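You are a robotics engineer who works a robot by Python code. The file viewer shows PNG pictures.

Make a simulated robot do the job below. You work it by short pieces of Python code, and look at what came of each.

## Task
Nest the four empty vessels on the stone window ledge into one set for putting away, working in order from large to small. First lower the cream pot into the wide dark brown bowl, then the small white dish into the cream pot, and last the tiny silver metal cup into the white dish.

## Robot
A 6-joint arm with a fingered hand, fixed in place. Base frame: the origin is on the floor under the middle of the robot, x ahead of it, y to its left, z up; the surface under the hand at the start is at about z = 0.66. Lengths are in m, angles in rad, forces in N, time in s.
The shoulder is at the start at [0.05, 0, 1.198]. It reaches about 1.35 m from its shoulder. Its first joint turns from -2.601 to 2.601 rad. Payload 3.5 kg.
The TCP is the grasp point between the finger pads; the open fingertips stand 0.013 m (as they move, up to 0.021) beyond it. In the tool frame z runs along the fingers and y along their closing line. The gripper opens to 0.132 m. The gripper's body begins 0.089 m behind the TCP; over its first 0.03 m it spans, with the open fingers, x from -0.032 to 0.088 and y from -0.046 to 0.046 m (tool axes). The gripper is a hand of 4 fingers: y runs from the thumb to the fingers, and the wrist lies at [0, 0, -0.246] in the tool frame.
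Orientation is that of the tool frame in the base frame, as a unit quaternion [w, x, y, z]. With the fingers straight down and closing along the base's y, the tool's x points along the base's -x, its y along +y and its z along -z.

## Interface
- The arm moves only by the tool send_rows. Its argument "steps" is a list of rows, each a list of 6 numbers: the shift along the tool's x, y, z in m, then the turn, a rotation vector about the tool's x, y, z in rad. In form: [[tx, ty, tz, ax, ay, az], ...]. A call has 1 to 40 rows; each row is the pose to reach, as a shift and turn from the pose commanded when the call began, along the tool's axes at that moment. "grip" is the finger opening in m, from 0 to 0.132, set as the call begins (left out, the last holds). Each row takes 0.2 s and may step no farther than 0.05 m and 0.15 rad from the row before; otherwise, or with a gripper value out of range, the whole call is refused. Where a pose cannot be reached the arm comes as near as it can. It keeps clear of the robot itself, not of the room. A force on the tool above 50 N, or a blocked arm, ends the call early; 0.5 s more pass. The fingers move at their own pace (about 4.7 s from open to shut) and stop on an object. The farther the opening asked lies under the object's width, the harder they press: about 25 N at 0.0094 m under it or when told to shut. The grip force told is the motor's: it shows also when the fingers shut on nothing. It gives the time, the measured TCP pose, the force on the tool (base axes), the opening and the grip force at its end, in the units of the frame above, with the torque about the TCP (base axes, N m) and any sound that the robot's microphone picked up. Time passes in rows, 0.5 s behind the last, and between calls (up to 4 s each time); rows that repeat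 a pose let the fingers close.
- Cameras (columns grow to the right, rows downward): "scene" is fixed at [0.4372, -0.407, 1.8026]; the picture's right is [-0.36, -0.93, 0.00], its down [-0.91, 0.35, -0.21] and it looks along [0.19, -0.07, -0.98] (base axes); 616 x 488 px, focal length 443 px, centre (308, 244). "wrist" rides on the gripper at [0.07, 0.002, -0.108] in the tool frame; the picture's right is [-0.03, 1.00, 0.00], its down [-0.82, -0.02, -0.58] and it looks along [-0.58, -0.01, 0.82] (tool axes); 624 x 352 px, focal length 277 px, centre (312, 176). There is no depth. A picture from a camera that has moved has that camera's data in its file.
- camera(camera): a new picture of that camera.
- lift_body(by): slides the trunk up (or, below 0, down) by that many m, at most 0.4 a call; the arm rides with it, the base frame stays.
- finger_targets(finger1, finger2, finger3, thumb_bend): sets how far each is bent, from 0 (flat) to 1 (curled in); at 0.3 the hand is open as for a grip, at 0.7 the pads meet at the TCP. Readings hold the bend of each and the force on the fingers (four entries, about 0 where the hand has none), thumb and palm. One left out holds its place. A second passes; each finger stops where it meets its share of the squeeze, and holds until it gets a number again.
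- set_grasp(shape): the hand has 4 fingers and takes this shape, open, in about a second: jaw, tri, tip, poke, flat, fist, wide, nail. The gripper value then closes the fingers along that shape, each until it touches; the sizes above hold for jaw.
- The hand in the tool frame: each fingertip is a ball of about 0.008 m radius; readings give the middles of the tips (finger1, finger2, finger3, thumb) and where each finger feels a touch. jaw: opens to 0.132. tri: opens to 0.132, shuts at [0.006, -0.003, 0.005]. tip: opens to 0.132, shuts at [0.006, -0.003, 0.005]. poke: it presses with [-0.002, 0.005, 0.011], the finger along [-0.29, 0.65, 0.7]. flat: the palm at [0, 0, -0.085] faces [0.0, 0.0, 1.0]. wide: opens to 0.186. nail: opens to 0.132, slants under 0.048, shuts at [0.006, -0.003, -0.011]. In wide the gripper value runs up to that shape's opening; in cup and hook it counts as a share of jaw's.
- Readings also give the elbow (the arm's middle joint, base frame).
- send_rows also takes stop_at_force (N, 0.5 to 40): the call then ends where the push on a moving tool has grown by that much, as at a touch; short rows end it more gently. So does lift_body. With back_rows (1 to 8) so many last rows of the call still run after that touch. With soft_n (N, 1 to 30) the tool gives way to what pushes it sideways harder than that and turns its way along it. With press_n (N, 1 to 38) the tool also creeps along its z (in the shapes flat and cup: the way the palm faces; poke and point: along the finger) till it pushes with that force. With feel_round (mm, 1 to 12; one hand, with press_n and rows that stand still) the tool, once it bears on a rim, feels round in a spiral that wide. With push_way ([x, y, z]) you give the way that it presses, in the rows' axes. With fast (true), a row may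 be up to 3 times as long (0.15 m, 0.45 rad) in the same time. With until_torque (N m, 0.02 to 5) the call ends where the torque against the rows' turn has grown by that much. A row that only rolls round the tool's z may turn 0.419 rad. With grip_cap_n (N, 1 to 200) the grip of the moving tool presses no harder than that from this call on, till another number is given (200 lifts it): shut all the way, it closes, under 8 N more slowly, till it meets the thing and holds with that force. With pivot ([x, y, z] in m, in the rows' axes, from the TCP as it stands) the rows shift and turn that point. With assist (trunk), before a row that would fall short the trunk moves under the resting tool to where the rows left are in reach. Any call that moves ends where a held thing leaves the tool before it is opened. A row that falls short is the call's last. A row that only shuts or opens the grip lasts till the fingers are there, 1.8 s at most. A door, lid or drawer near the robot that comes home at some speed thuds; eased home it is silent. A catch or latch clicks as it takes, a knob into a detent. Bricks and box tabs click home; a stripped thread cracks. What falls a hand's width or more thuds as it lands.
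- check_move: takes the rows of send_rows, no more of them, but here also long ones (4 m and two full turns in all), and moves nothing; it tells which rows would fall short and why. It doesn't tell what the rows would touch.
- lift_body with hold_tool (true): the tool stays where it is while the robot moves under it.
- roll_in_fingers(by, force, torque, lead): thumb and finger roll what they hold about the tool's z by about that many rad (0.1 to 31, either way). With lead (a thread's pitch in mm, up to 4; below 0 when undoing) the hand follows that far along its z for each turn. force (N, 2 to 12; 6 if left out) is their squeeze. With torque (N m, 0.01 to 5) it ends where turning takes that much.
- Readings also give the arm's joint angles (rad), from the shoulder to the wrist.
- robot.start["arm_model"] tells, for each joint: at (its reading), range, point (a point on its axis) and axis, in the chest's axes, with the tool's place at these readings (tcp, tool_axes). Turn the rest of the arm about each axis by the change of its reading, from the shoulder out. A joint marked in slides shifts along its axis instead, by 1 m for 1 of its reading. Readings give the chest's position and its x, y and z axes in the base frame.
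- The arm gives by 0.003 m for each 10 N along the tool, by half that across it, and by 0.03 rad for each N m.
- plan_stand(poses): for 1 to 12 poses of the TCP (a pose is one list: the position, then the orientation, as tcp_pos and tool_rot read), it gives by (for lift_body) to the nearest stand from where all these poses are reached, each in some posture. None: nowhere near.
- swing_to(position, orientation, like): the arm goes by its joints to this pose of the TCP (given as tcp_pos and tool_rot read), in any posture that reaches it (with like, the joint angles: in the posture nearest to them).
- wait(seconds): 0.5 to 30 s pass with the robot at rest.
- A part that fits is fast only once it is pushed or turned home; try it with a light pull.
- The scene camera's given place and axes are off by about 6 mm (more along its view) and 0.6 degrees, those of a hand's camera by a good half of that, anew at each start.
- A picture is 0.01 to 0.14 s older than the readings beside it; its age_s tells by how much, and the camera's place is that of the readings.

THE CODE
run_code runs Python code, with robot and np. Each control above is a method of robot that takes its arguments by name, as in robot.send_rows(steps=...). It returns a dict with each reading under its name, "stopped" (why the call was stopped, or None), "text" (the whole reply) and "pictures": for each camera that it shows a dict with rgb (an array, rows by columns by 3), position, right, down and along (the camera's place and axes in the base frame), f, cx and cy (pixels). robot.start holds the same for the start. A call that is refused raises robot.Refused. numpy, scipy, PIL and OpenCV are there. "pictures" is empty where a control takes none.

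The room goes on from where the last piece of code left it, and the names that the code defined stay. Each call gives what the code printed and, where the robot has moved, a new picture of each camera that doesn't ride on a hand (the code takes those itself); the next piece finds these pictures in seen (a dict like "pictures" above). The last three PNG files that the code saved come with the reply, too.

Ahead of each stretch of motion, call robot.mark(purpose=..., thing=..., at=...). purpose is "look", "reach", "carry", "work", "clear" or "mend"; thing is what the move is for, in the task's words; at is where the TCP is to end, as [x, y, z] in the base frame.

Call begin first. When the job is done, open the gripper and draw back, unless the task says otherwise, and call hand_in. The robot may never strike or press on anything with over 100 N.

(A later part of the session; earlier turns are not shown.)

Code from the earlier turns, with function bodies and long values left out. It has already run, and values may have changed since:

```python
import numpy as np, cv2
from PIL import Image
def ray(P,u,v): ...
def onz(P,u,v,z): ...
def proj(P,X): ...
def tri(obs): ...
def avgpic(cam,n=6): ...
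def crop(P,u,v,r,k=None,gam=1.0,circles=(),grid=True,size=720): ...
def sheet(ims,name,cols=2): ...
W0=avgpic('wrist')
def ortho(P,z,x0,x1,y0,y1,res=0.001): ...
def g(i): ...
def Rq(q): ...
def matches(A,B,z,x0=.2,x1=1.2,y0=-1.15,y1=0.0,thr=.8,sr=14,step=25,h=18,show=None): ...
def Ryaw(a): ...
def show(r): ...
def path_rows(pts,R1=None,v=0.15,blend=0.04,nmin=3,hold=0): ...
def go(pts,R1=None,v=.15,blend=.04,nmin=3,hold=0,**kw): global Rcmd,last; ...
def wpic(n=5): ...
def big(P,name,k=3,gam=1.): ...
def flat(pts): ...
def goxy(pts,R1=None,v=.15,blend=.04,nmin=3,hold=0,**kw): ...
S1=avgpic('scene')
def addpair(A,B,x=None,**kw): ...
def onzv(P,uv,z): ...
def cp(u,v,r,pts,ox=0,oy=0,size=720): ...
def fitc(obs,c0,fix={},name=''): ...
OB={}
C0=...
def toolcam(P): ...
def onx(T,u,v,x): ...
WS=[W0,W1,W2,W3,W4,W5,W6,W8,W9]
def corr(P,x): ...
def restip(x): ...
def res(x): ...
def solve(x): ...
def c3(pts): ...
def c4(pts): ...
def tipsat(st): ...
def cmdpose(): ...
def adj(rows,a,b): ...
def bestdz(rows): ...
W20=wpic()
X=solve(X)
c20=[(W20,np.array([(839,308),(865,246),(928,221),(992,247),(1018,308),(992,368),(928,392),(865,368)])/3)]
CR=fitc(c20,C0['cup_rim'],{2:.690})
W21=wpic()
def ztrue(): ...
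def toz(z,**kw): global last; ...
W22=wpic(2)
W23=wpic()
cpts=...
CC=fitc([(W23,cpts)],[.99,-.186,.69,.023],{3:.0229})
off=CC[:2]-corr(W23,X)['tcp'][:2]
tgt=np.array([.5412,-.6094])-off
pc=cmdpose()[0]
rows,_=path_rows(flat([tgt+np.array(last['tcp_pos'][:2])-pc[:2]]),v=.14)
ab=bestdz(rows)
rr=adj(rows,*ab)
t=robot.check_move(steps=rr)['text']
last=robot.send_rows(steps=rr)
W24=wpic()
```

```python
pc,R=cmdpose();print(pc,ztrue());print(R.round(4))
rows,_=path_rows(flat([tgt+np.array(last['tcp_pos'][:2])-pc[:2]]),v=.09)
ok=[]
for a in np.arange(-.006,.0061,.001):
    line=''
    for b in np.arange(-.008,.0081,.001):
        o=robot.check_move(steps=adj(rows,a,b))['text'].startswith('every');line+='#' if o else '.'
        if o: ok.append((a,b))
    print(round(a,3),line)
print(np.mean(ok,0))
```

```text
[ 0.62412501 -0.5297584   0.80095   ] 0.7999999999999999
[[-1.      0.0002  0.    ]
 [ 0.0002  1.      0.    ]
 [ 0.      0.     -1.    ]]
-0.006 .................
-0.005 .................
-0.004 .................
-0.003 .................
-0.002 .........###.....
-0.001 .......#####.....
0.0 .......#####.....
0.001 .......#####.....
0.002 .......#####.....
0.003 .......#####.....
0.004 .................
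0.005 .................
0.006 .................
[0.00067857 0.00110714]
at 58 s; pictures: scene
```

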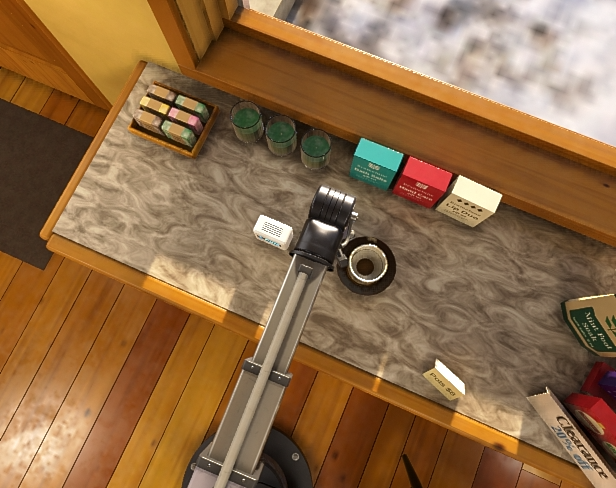

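```python
last=robot.send_rows(steps=adj(rows,.0008,.001));show(last)
W24=wpic();crop(W24,312,176,176,k=4,gam=.9).save('w.png')
```

```text
{'stopped': None, 'time': 60.0, 'tcp_pos': [0.5404, -0.6095, 0.7995], 'tool_rot': [0.0, 0.0, 1.0, 0.0], 'wrist_force': [-0.9, -0.8, -1.1], 'moment': [-0.01, -0.06, 0.03], 'grip_width': 0.0303, 'grasp_force': 8.1, 'bend': [0.62, 0.63, 0.63, 0.61], 'finger forces': [5.6, 5.3, 5.4, 0.1, 4.9, 0.0], 'fingertips': [[0.0183, 0.0211, 0.0046], [-0.0175, 0.0214, 0.0036], [-0.0184, -0.0214, 0.0038], [0.0191, -0.0214, 0.0038]]}
touch [[0.0156, 0.0174, 0.0036], [-0.0145, 0.016, 0.0038], [-0.0153, -0.0157, 0.0036], [0.0157, -0.0155, 0.0041]]
joints allow a turn about the tool's z of [5.411, -0.524]
at 60 s; pictures: scene, w.png
```

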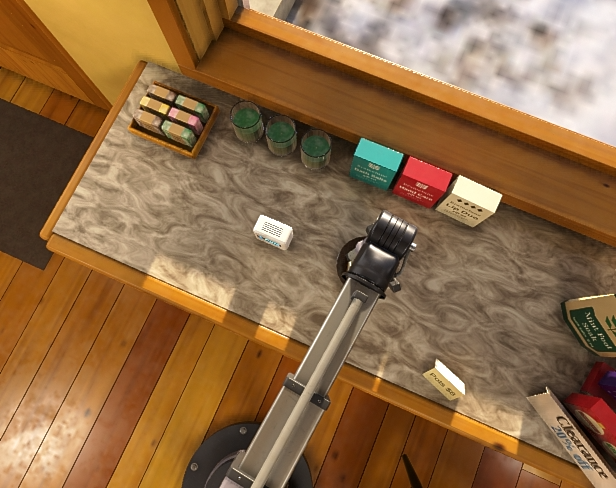

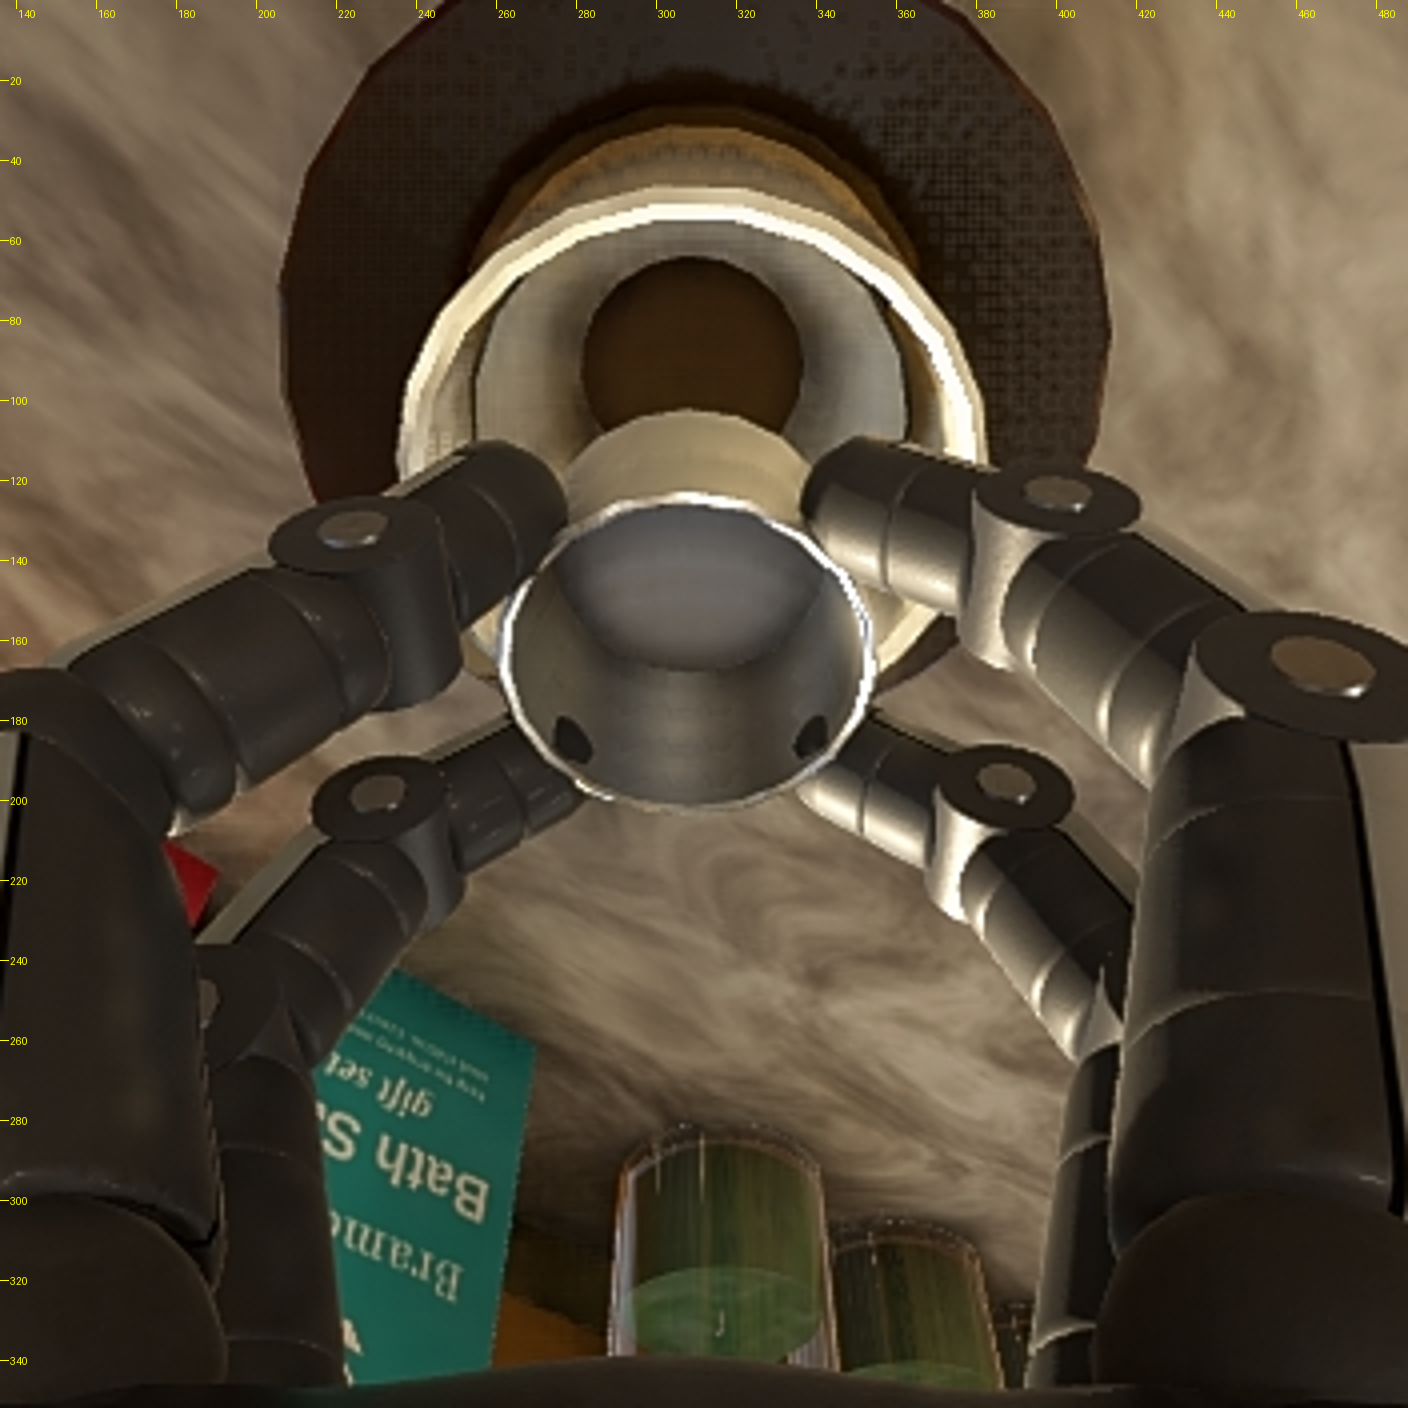

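```python
po=c4([(396,455),(405,385),(437,315),(492,255),(565,210),(650,187),(737,188),(822,214),(895,260),(948,320),(980,395),(987,460)])
a=fitc([(W24,po)],[.54,-.61,.752,.0458],{2:.7515},'pot out')
d=fitc([(W24,c4([(580,365),(610,288),(692,255),(772,288),(804,365),(790,420),(594,420)]))],[.54,-.61,.69,.022],{2:.690},'dish floor')
b=fitc([(W24,cpts)],[.54,-.61,.8,.023],{3:.0229},'cup');e=fitc([(W24,c4([(570,468),(620,428),(692,408),(765,430),(808,468)]))],[.54,-.61,.77,.021],{2:b[2]-.030},'cup base')
print(a[:2]-b[:2],d[:2]-b[:2])
assert np.linalg.norm(d[:2]-b[:2])<.0025
toz(.7548,stop_at_force=2.5)
W25=wpic();crop(W25,312,176,176,k=4,gam=.9).save('w.png');print(ztrue())
```

```text
pot out [ 0.5416 -0.6097  0.7515  0.0458] rms mm 0.12
dish floor [ 0.5418 -0.6102  0.69    0.0226] rms mm 0.07
cup [ 0.5409 -0.6096  0.7999  0.0229] rms mm 0.24
cup base [ 0.5396 -0.6098  0.7699  0.0199] rms mm 0.16
[ 0.00061041 -0.00008417] [ 0.00084301 -0.00054807]
{'stopped': None, 'time': 63.6, 'tcp_pos': [0.5398, -0.6091, 0.755], 'tool_rot': [0.0, 0.0, 1.0, 0.0], 'wrist_force': [-1.1, -0.1, 0.3], 'moment': [0.0, -0.02, 0.02], 'grip_width': 0.0299, 'grasp_force': 8.1, 'bend': [0.62, 0.62, 0.63, 0.61], 'finger forces': [5.6, 6.1, 6.2, 0.1, 6.1, 0.0], 'fingertips': [[0.0183, 0.0211, 0.0046], [-0.0175, 0.0214, 0.0036], [-0.0182, -0.0199, 0.0043], [0.0176, -0.0213, 0.0036]]}
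touch [[0.0151, 0.0174, 0.0036], [-0.015, 0.0166, 0.0041], [-0.0153, -0.0163, 0.004], [0.0148, -0.0158, 0.0038]]
0.7549999999999999
at 64 s; pictures: scene, w.png
```

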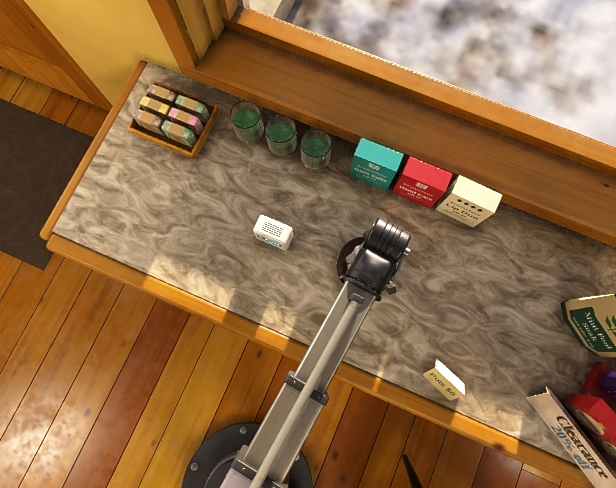

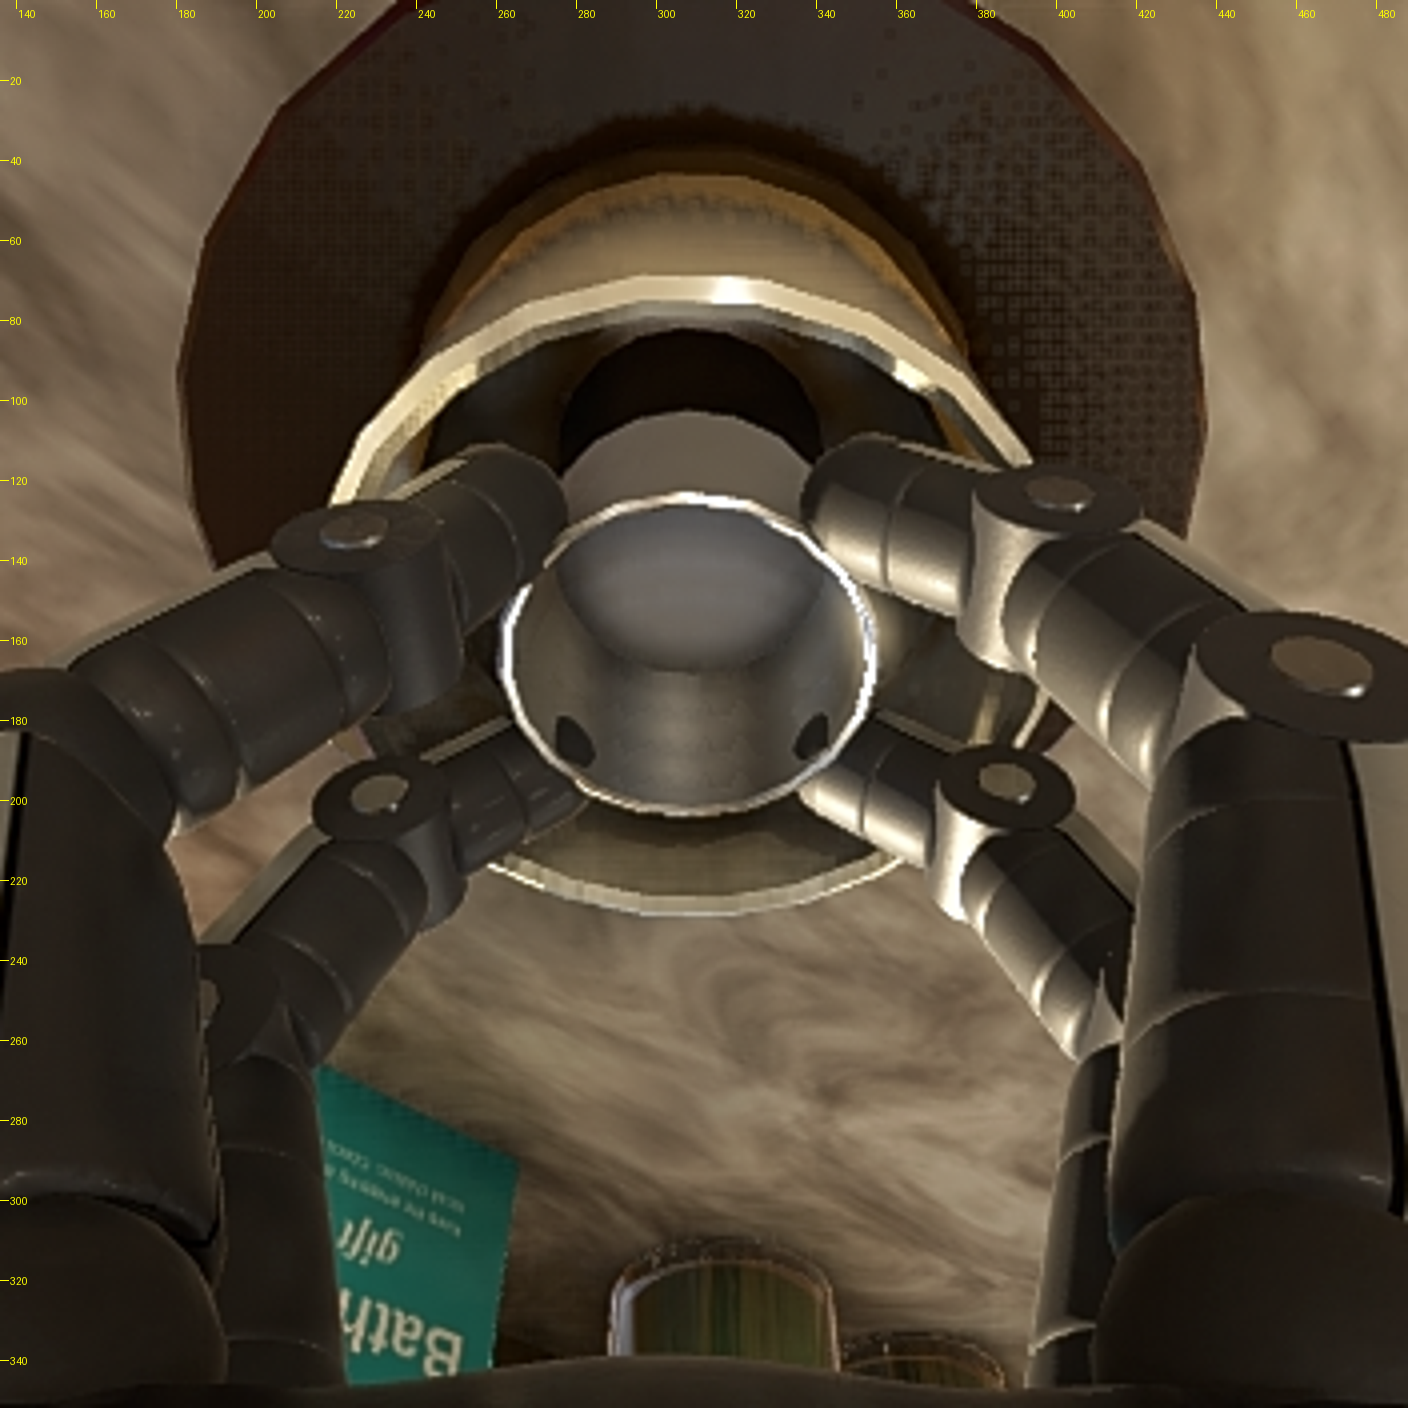

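```python
robot.mark(purpose='clear',thing='tiny silver metal cup',at=[.54,-.609,.90])
last=robot.send_rows(steps=[[0]*6],grip=.034);show(last);print(last['text'])
W26=wpic();crop(W26,312,176,176,k=4,gam=.6).save('w.png')
```

```text
{'stopped': None, 'time': 64.3, 'tcp_pos': [0.5398, -0.6091, 0.755], 'tool_rot': [0.0, 0.0, 1.0, 0.0], 'wrist_force': [-0.3, 0.2, -0.3], 'moment': [0.0, -0.01, 0.01], 'grip_width': 0.0321, 'grasp_force': 0.1, 'bend': [0.61, 0.61, 0.61, 0.6], 'finger forces': [0.5, 0.5, 0.6, 0.0, 0.5, 0.0], 'fingertips': [[0.0184, 0.0221, 0.0041], [-0.0181, 0.0228, 0.0044], [-0.0176, -0.0216, 0.0051], [0.0183, -0.023, 0.0052]]}
mean force [-0.08, 0.12, -0.23]
touch [[0.0146, 0.0175, 0.0038], [-0.0141, 0.0172, 0.0047], [-0.0138, -0.0168, 0.004], [0.0143, -0.0167, 0.0037]]
joints allow a turn about the tool's z of [5.411, -0.524]
time: 64.3
tcp_pos: [0.5398, -0.6091, 0.755]
tool_rot: [0.0, 0.0, 1.0, 0.0]
wrist_force: [-0.3, 0.2, -0.3]
mean force: [-0.08, 0.12, -0.23]
moment: [0.0, -0.01, 0.01]
grip_width: 0.0321
grasp_force: 0.1
shape: jaw
bend: [0.61, 0.61, 0.61, 0.6]
finger forces: [0.5, 0.5, 0.6, 0.0, 0.5, 0.0]
fingertips: [[0.0184, 0.0221, 0.0041], [-0.0181, 0.0228, 0.0044], [-0.0176, -0.0216, 0.0051], [0.0183, -0.023, 0.0052]]
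touch: [[0.0146, 0.0175, 0.0038], [-0.0141, 0.0172, 0.0047], [-0.0138, -0.0168, 0.004], [0.0143, -0.0167, 0.0037]]
joint angles: [0.894, 0.0, 0.133, 0.169, 0.0, -1.571, -2.464]
elbow: [0.4758, -0.5304, 1.002]
joints allow a turn about the tool's z of: [5.411, -0.524]
trunk travel left (down, up): [-0.666, 0.304]
chest position: [-0.0006, 0.0005, 1.0001]
chest axes: [[1.0, 0.0, 0.0], [0.0, 1.0, 0.0], [0.0, 0.0, 1.0]]
at 64 s; pictures: scene, w.png
```

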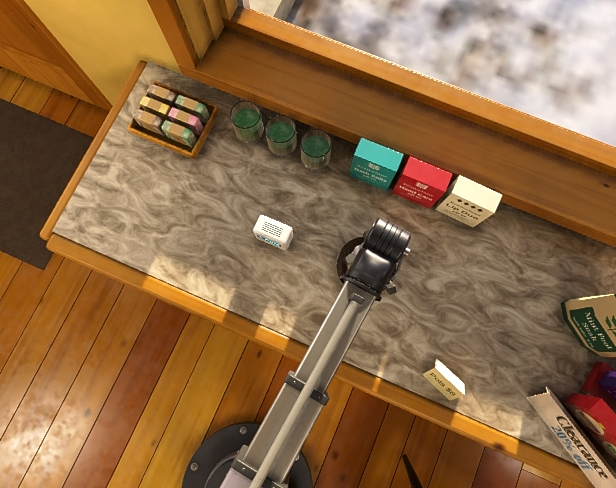

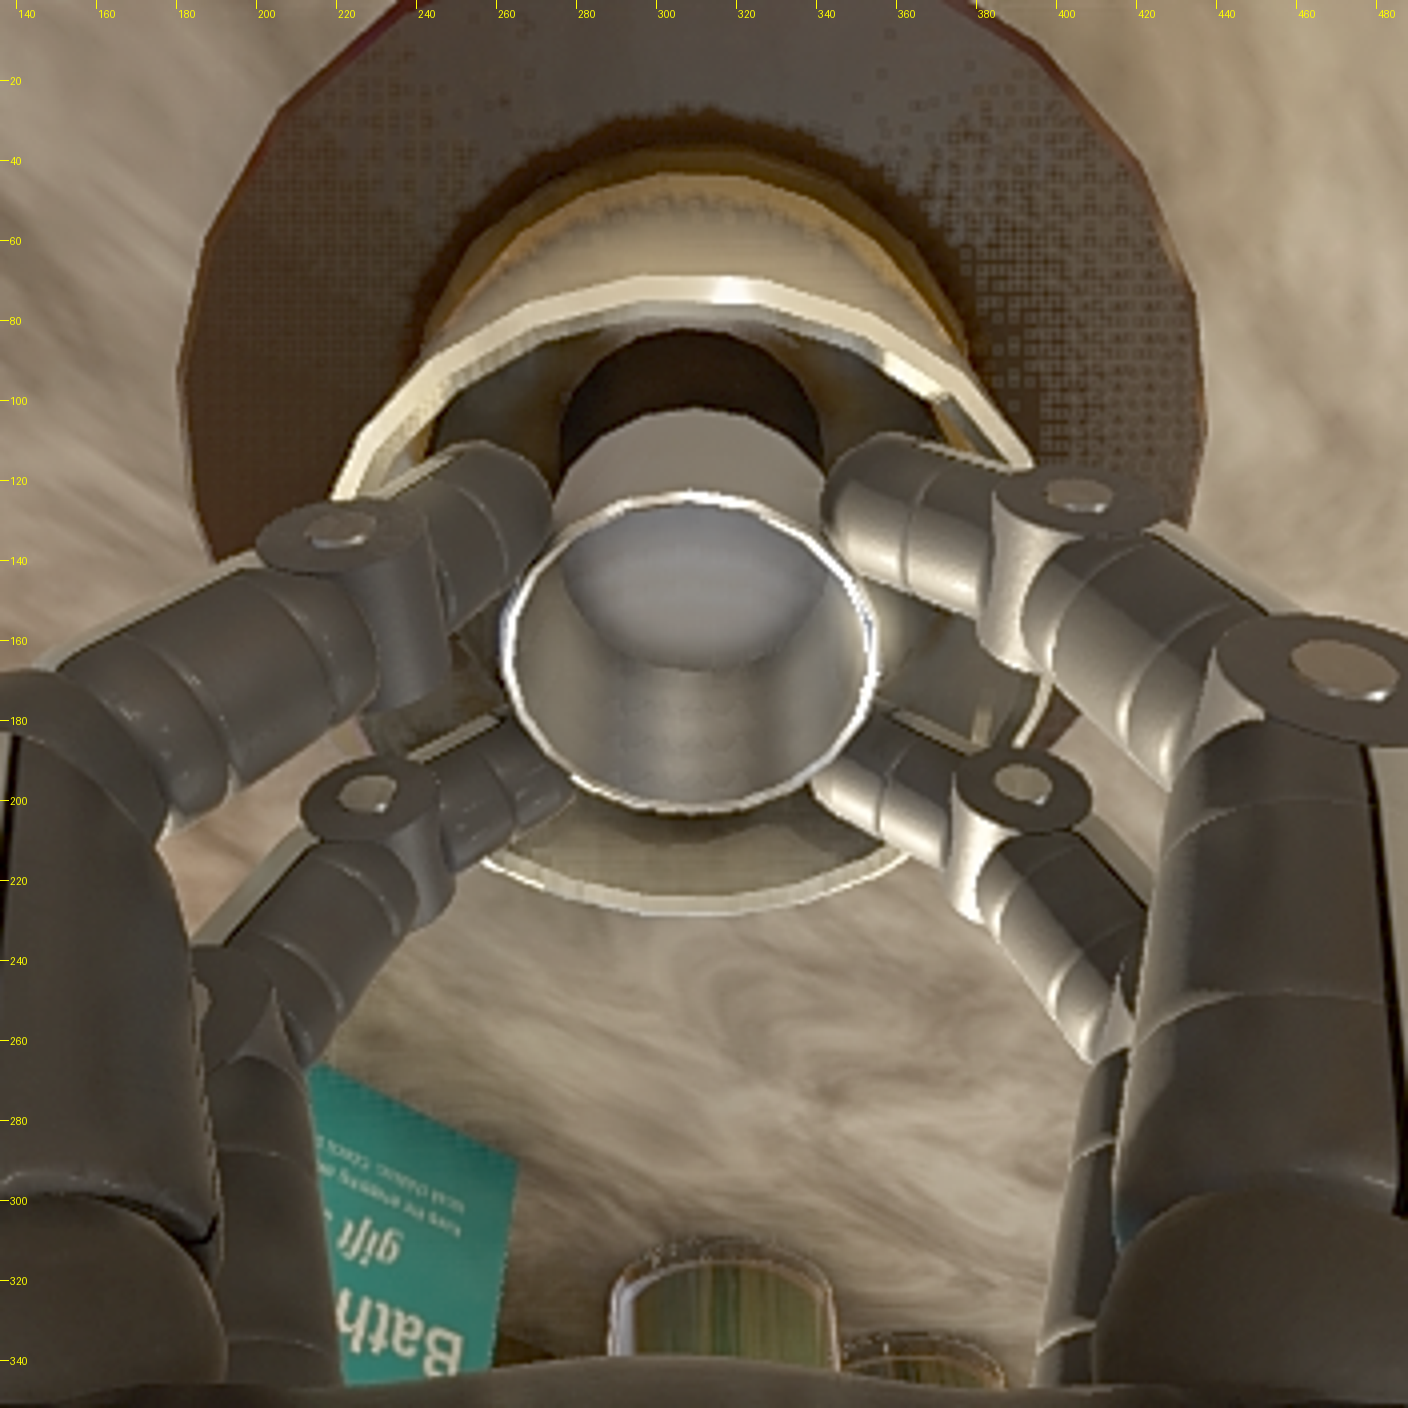

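```python
last=robot.send_rows(steps=[[0]*6],grip=.038);show(last)
W27=wpic();crop(W27,312,176,176,k=4,gam=.6).save('w.png')
```

```text
{'stopped': None, 'time': 65.0, 'tcp_pos': [0.5398, -0.6092, 0.755], 'tool_rot': [0.0, 0.0, 1.0, 0.0], 'wrist_force': [0.2, -0.5, 0.2], 'moment': [0.01, -0.02, 0.04], 'grip_width': 0.0396, 'grasp_force': 0.1, 'bend': [0.6, 0.6, 0.61, 0.58], 'finger forces': [0.6, 0.0, 0.1, 0.1, 0.0, 0.0], 'fingertips': [[0.0185, 0.0239, 0.0041], [-0.0178, 0.0256, 0.0044], [-0.0176, -0.0241, 0.0048], [0.018, -0.0245, 0.0043]]}
mean force [0.26, -0.37, -0.13]
touch [[0.021, 0.0345, 0.0044], None, None, None]
joints allow a turn about the tool's z of [5.411, -0.524]
at 65 s; pictures: scene, w.png
```

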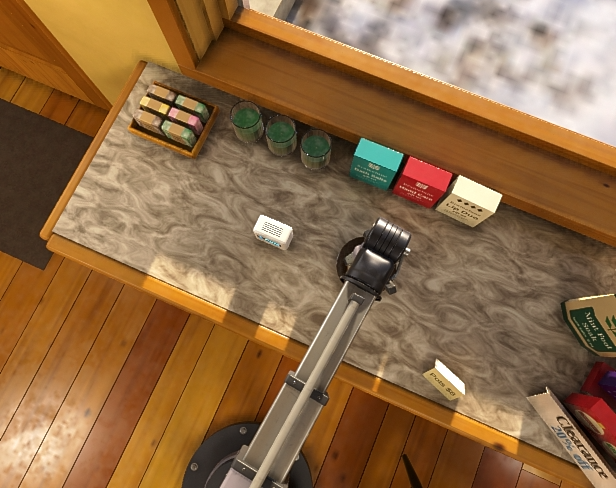

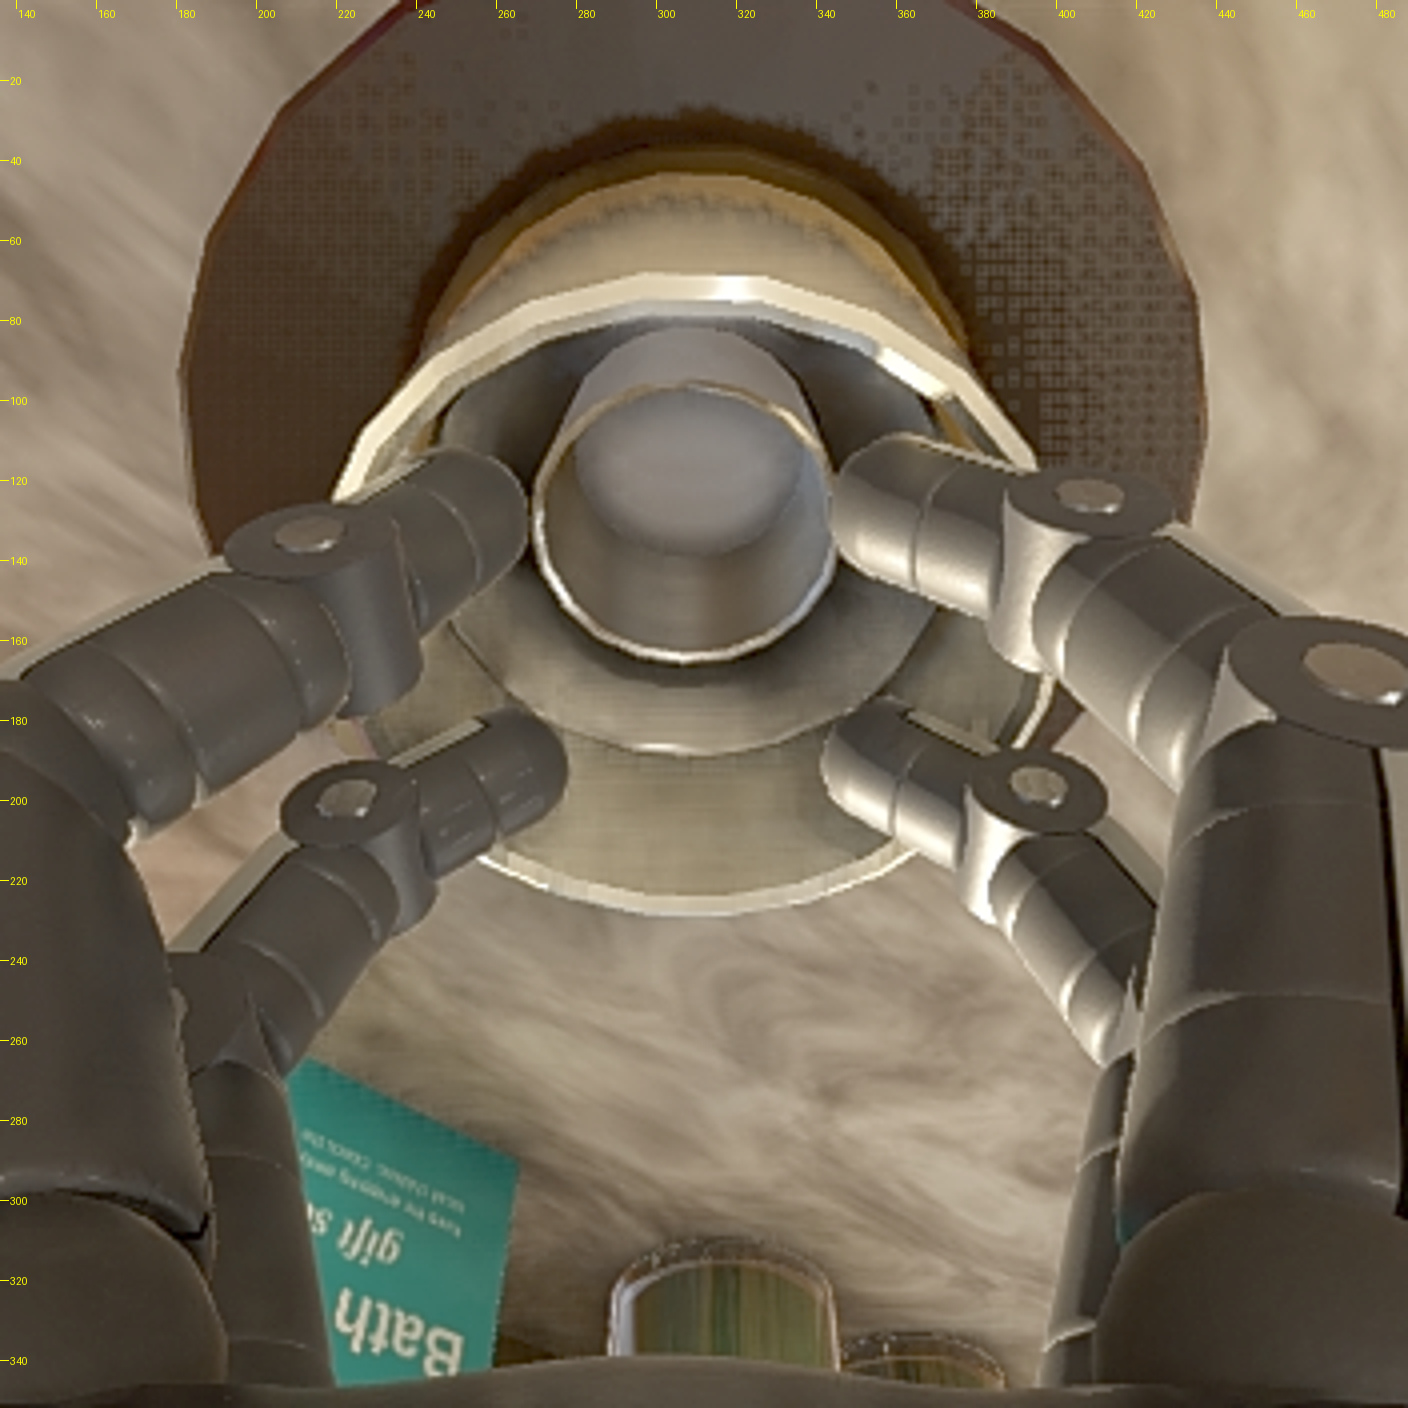

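```python
robot.mark(purpose='clear',thing='nested vessels',at=[.415,-.455,.87])
toz(.87)
W28=wpic()
assert last['stopped'] is None and max(last['finger forces'])<.4
rows,_=path_rows(flat([[.415,-.455]]),v=.085)
ab=bestdz(rows)
last=robot.send_rows(steps=adj(rows,*ab),grip=.11);show(last)
SF=avgpic('scene');WF=wpic()
sheet([crop(W28,310,85,90,gam=.75),crop(SF,367,266,36,gam=.7)],'a.png');big(WF,'w.png',k=2,gam=.8)
sheet([Image.fromarray(S1['rgb']).resize((924,732),Image.LANCZOS),Image.fromarray(SF['rgb']).resize((924,732),Image.LANCZOS)],'s.png')
fitc([(W27,c4([(530,515),(570,425),(688,380),(800,425),(840,520),(805,615),(688,665),(570,615)]))],[.54,-.61,.72,.023],{3:.0229},'cup rim')
```

```text
{'stopped': None, 'time': 66.9, 'tcp_pos': [0.5401, -0.6086, 0.8691], 'tool_rot': [0.0, 0.0, 1.0, 0.0], 'wrist_force': [-0.8, -0.9, 0.1], 'moment': [0.0, 0.0, 0.0], 'grip_width': 0.0389, 'grasp_force': 0.1, 'bend': [0.59, 0.59, 0.59, 0.58], 'finger forces': [0.1, 0.1, 0.1, 0.0, 0.0, 0.0], 'fingertips': [[0.0184, 0.0268, 0.0052], [-0.0184, 0.0274, 0.0056], [-0.0178, -0.0259, 0.0061], [0.0183, -0.027, 0.0053]]}
-0.004 ..........
-0.003 ..........
-0.002 ...###....
-0.001 ...###....
0.0 ...###....
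0.001 ...###....
0.002 ...##.....
0.003 ..........
0.004 ..........
0.005 ..........
0.006 ..........
{'stopped': None, 'time': 69.5, 'tcp_pos': [0.4149, -0.456, 0.871], 'tool_rot': [0.0, 0.0, 1.0, 0.0], 'wrist_force': [-0.7, -0.1, 0.5], 'moment': [-0.01, 0.0, 0.0], 'grip_width': 0.1084, 'grasp_force': 0.1, 'bend': [0.37, 0.37, 0.37, 0.38], 'finger forces': [0.0, 0.1, 0.1, 0.0, 0.0, 0.0], 'fingertips': [[0.0174, 0.0619, 0.006], [-0.0179, 0.0635, 0.0057], [-0.0176, -0.0623, 0.005], [0.0181, -0.0621, 0.0047]]}
joints allow a turn about the tool's z of [5.411, -0.524]
cup rim [ 0.5403 -0.6103  0.7187  0.0229] rms mm 0.15
at 70 s; pictures: scene, a.png, w.png, s.png
```

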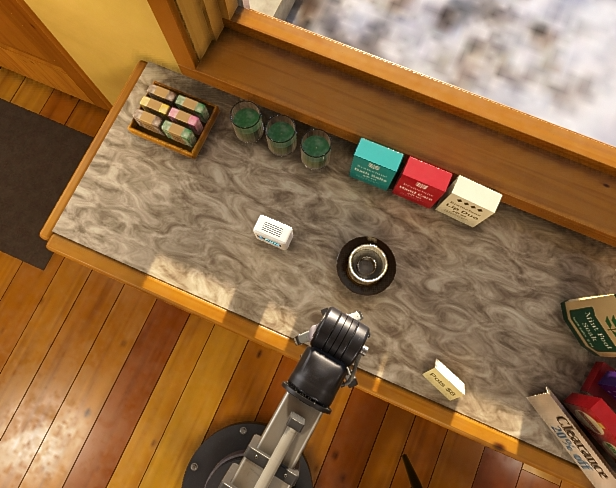

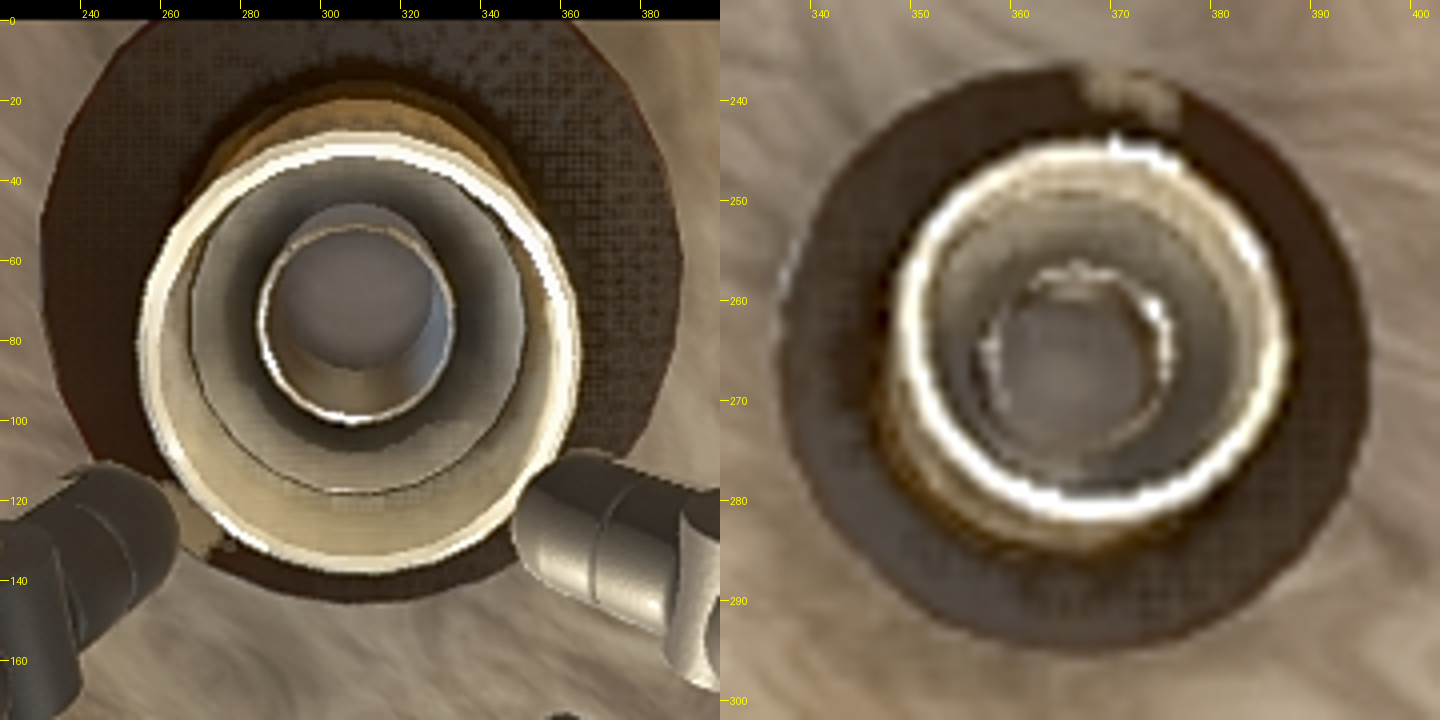

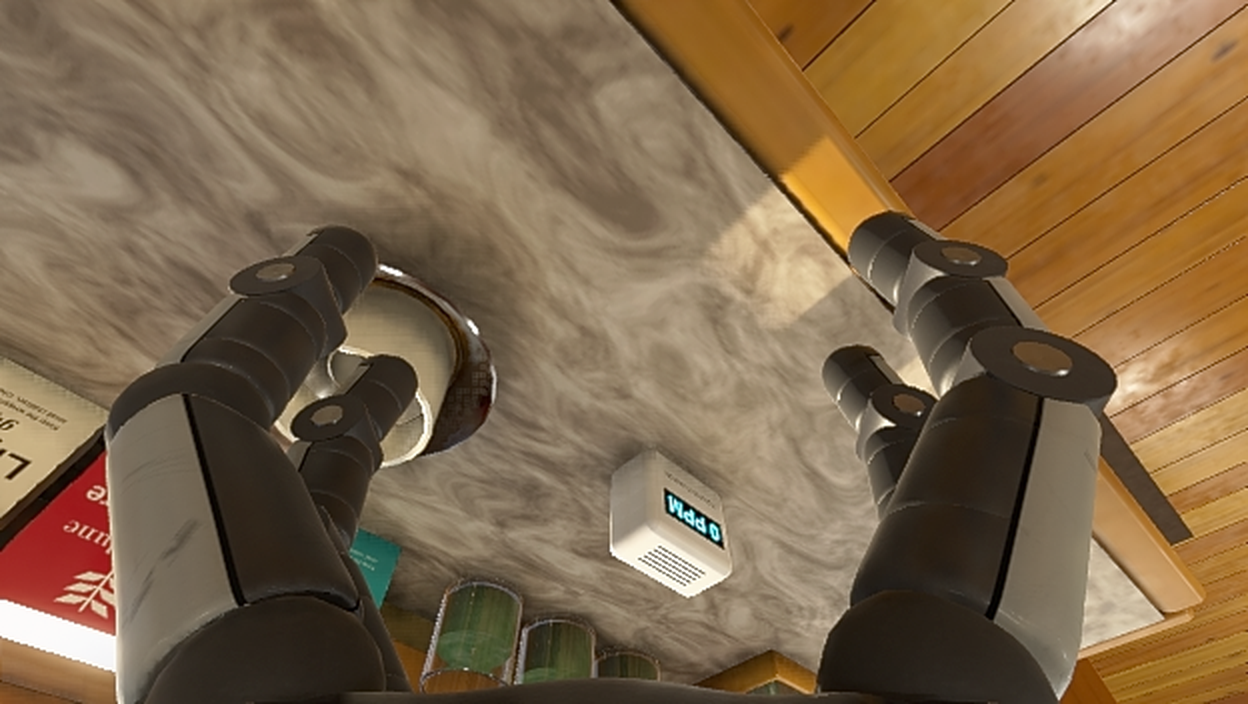

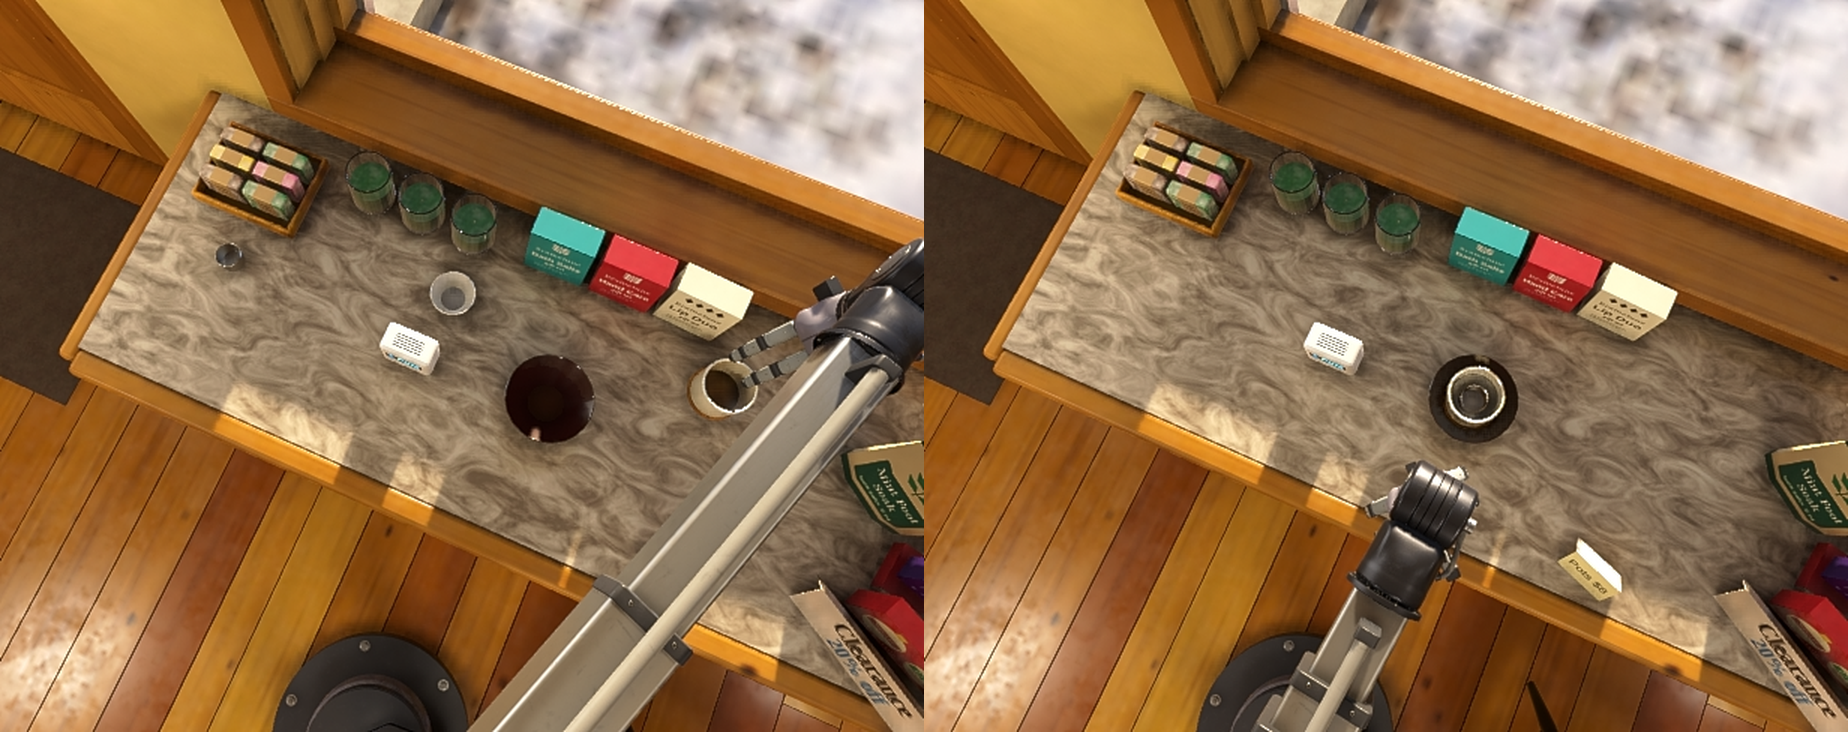

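Request:
hand_in()

```text
Handed in.
```

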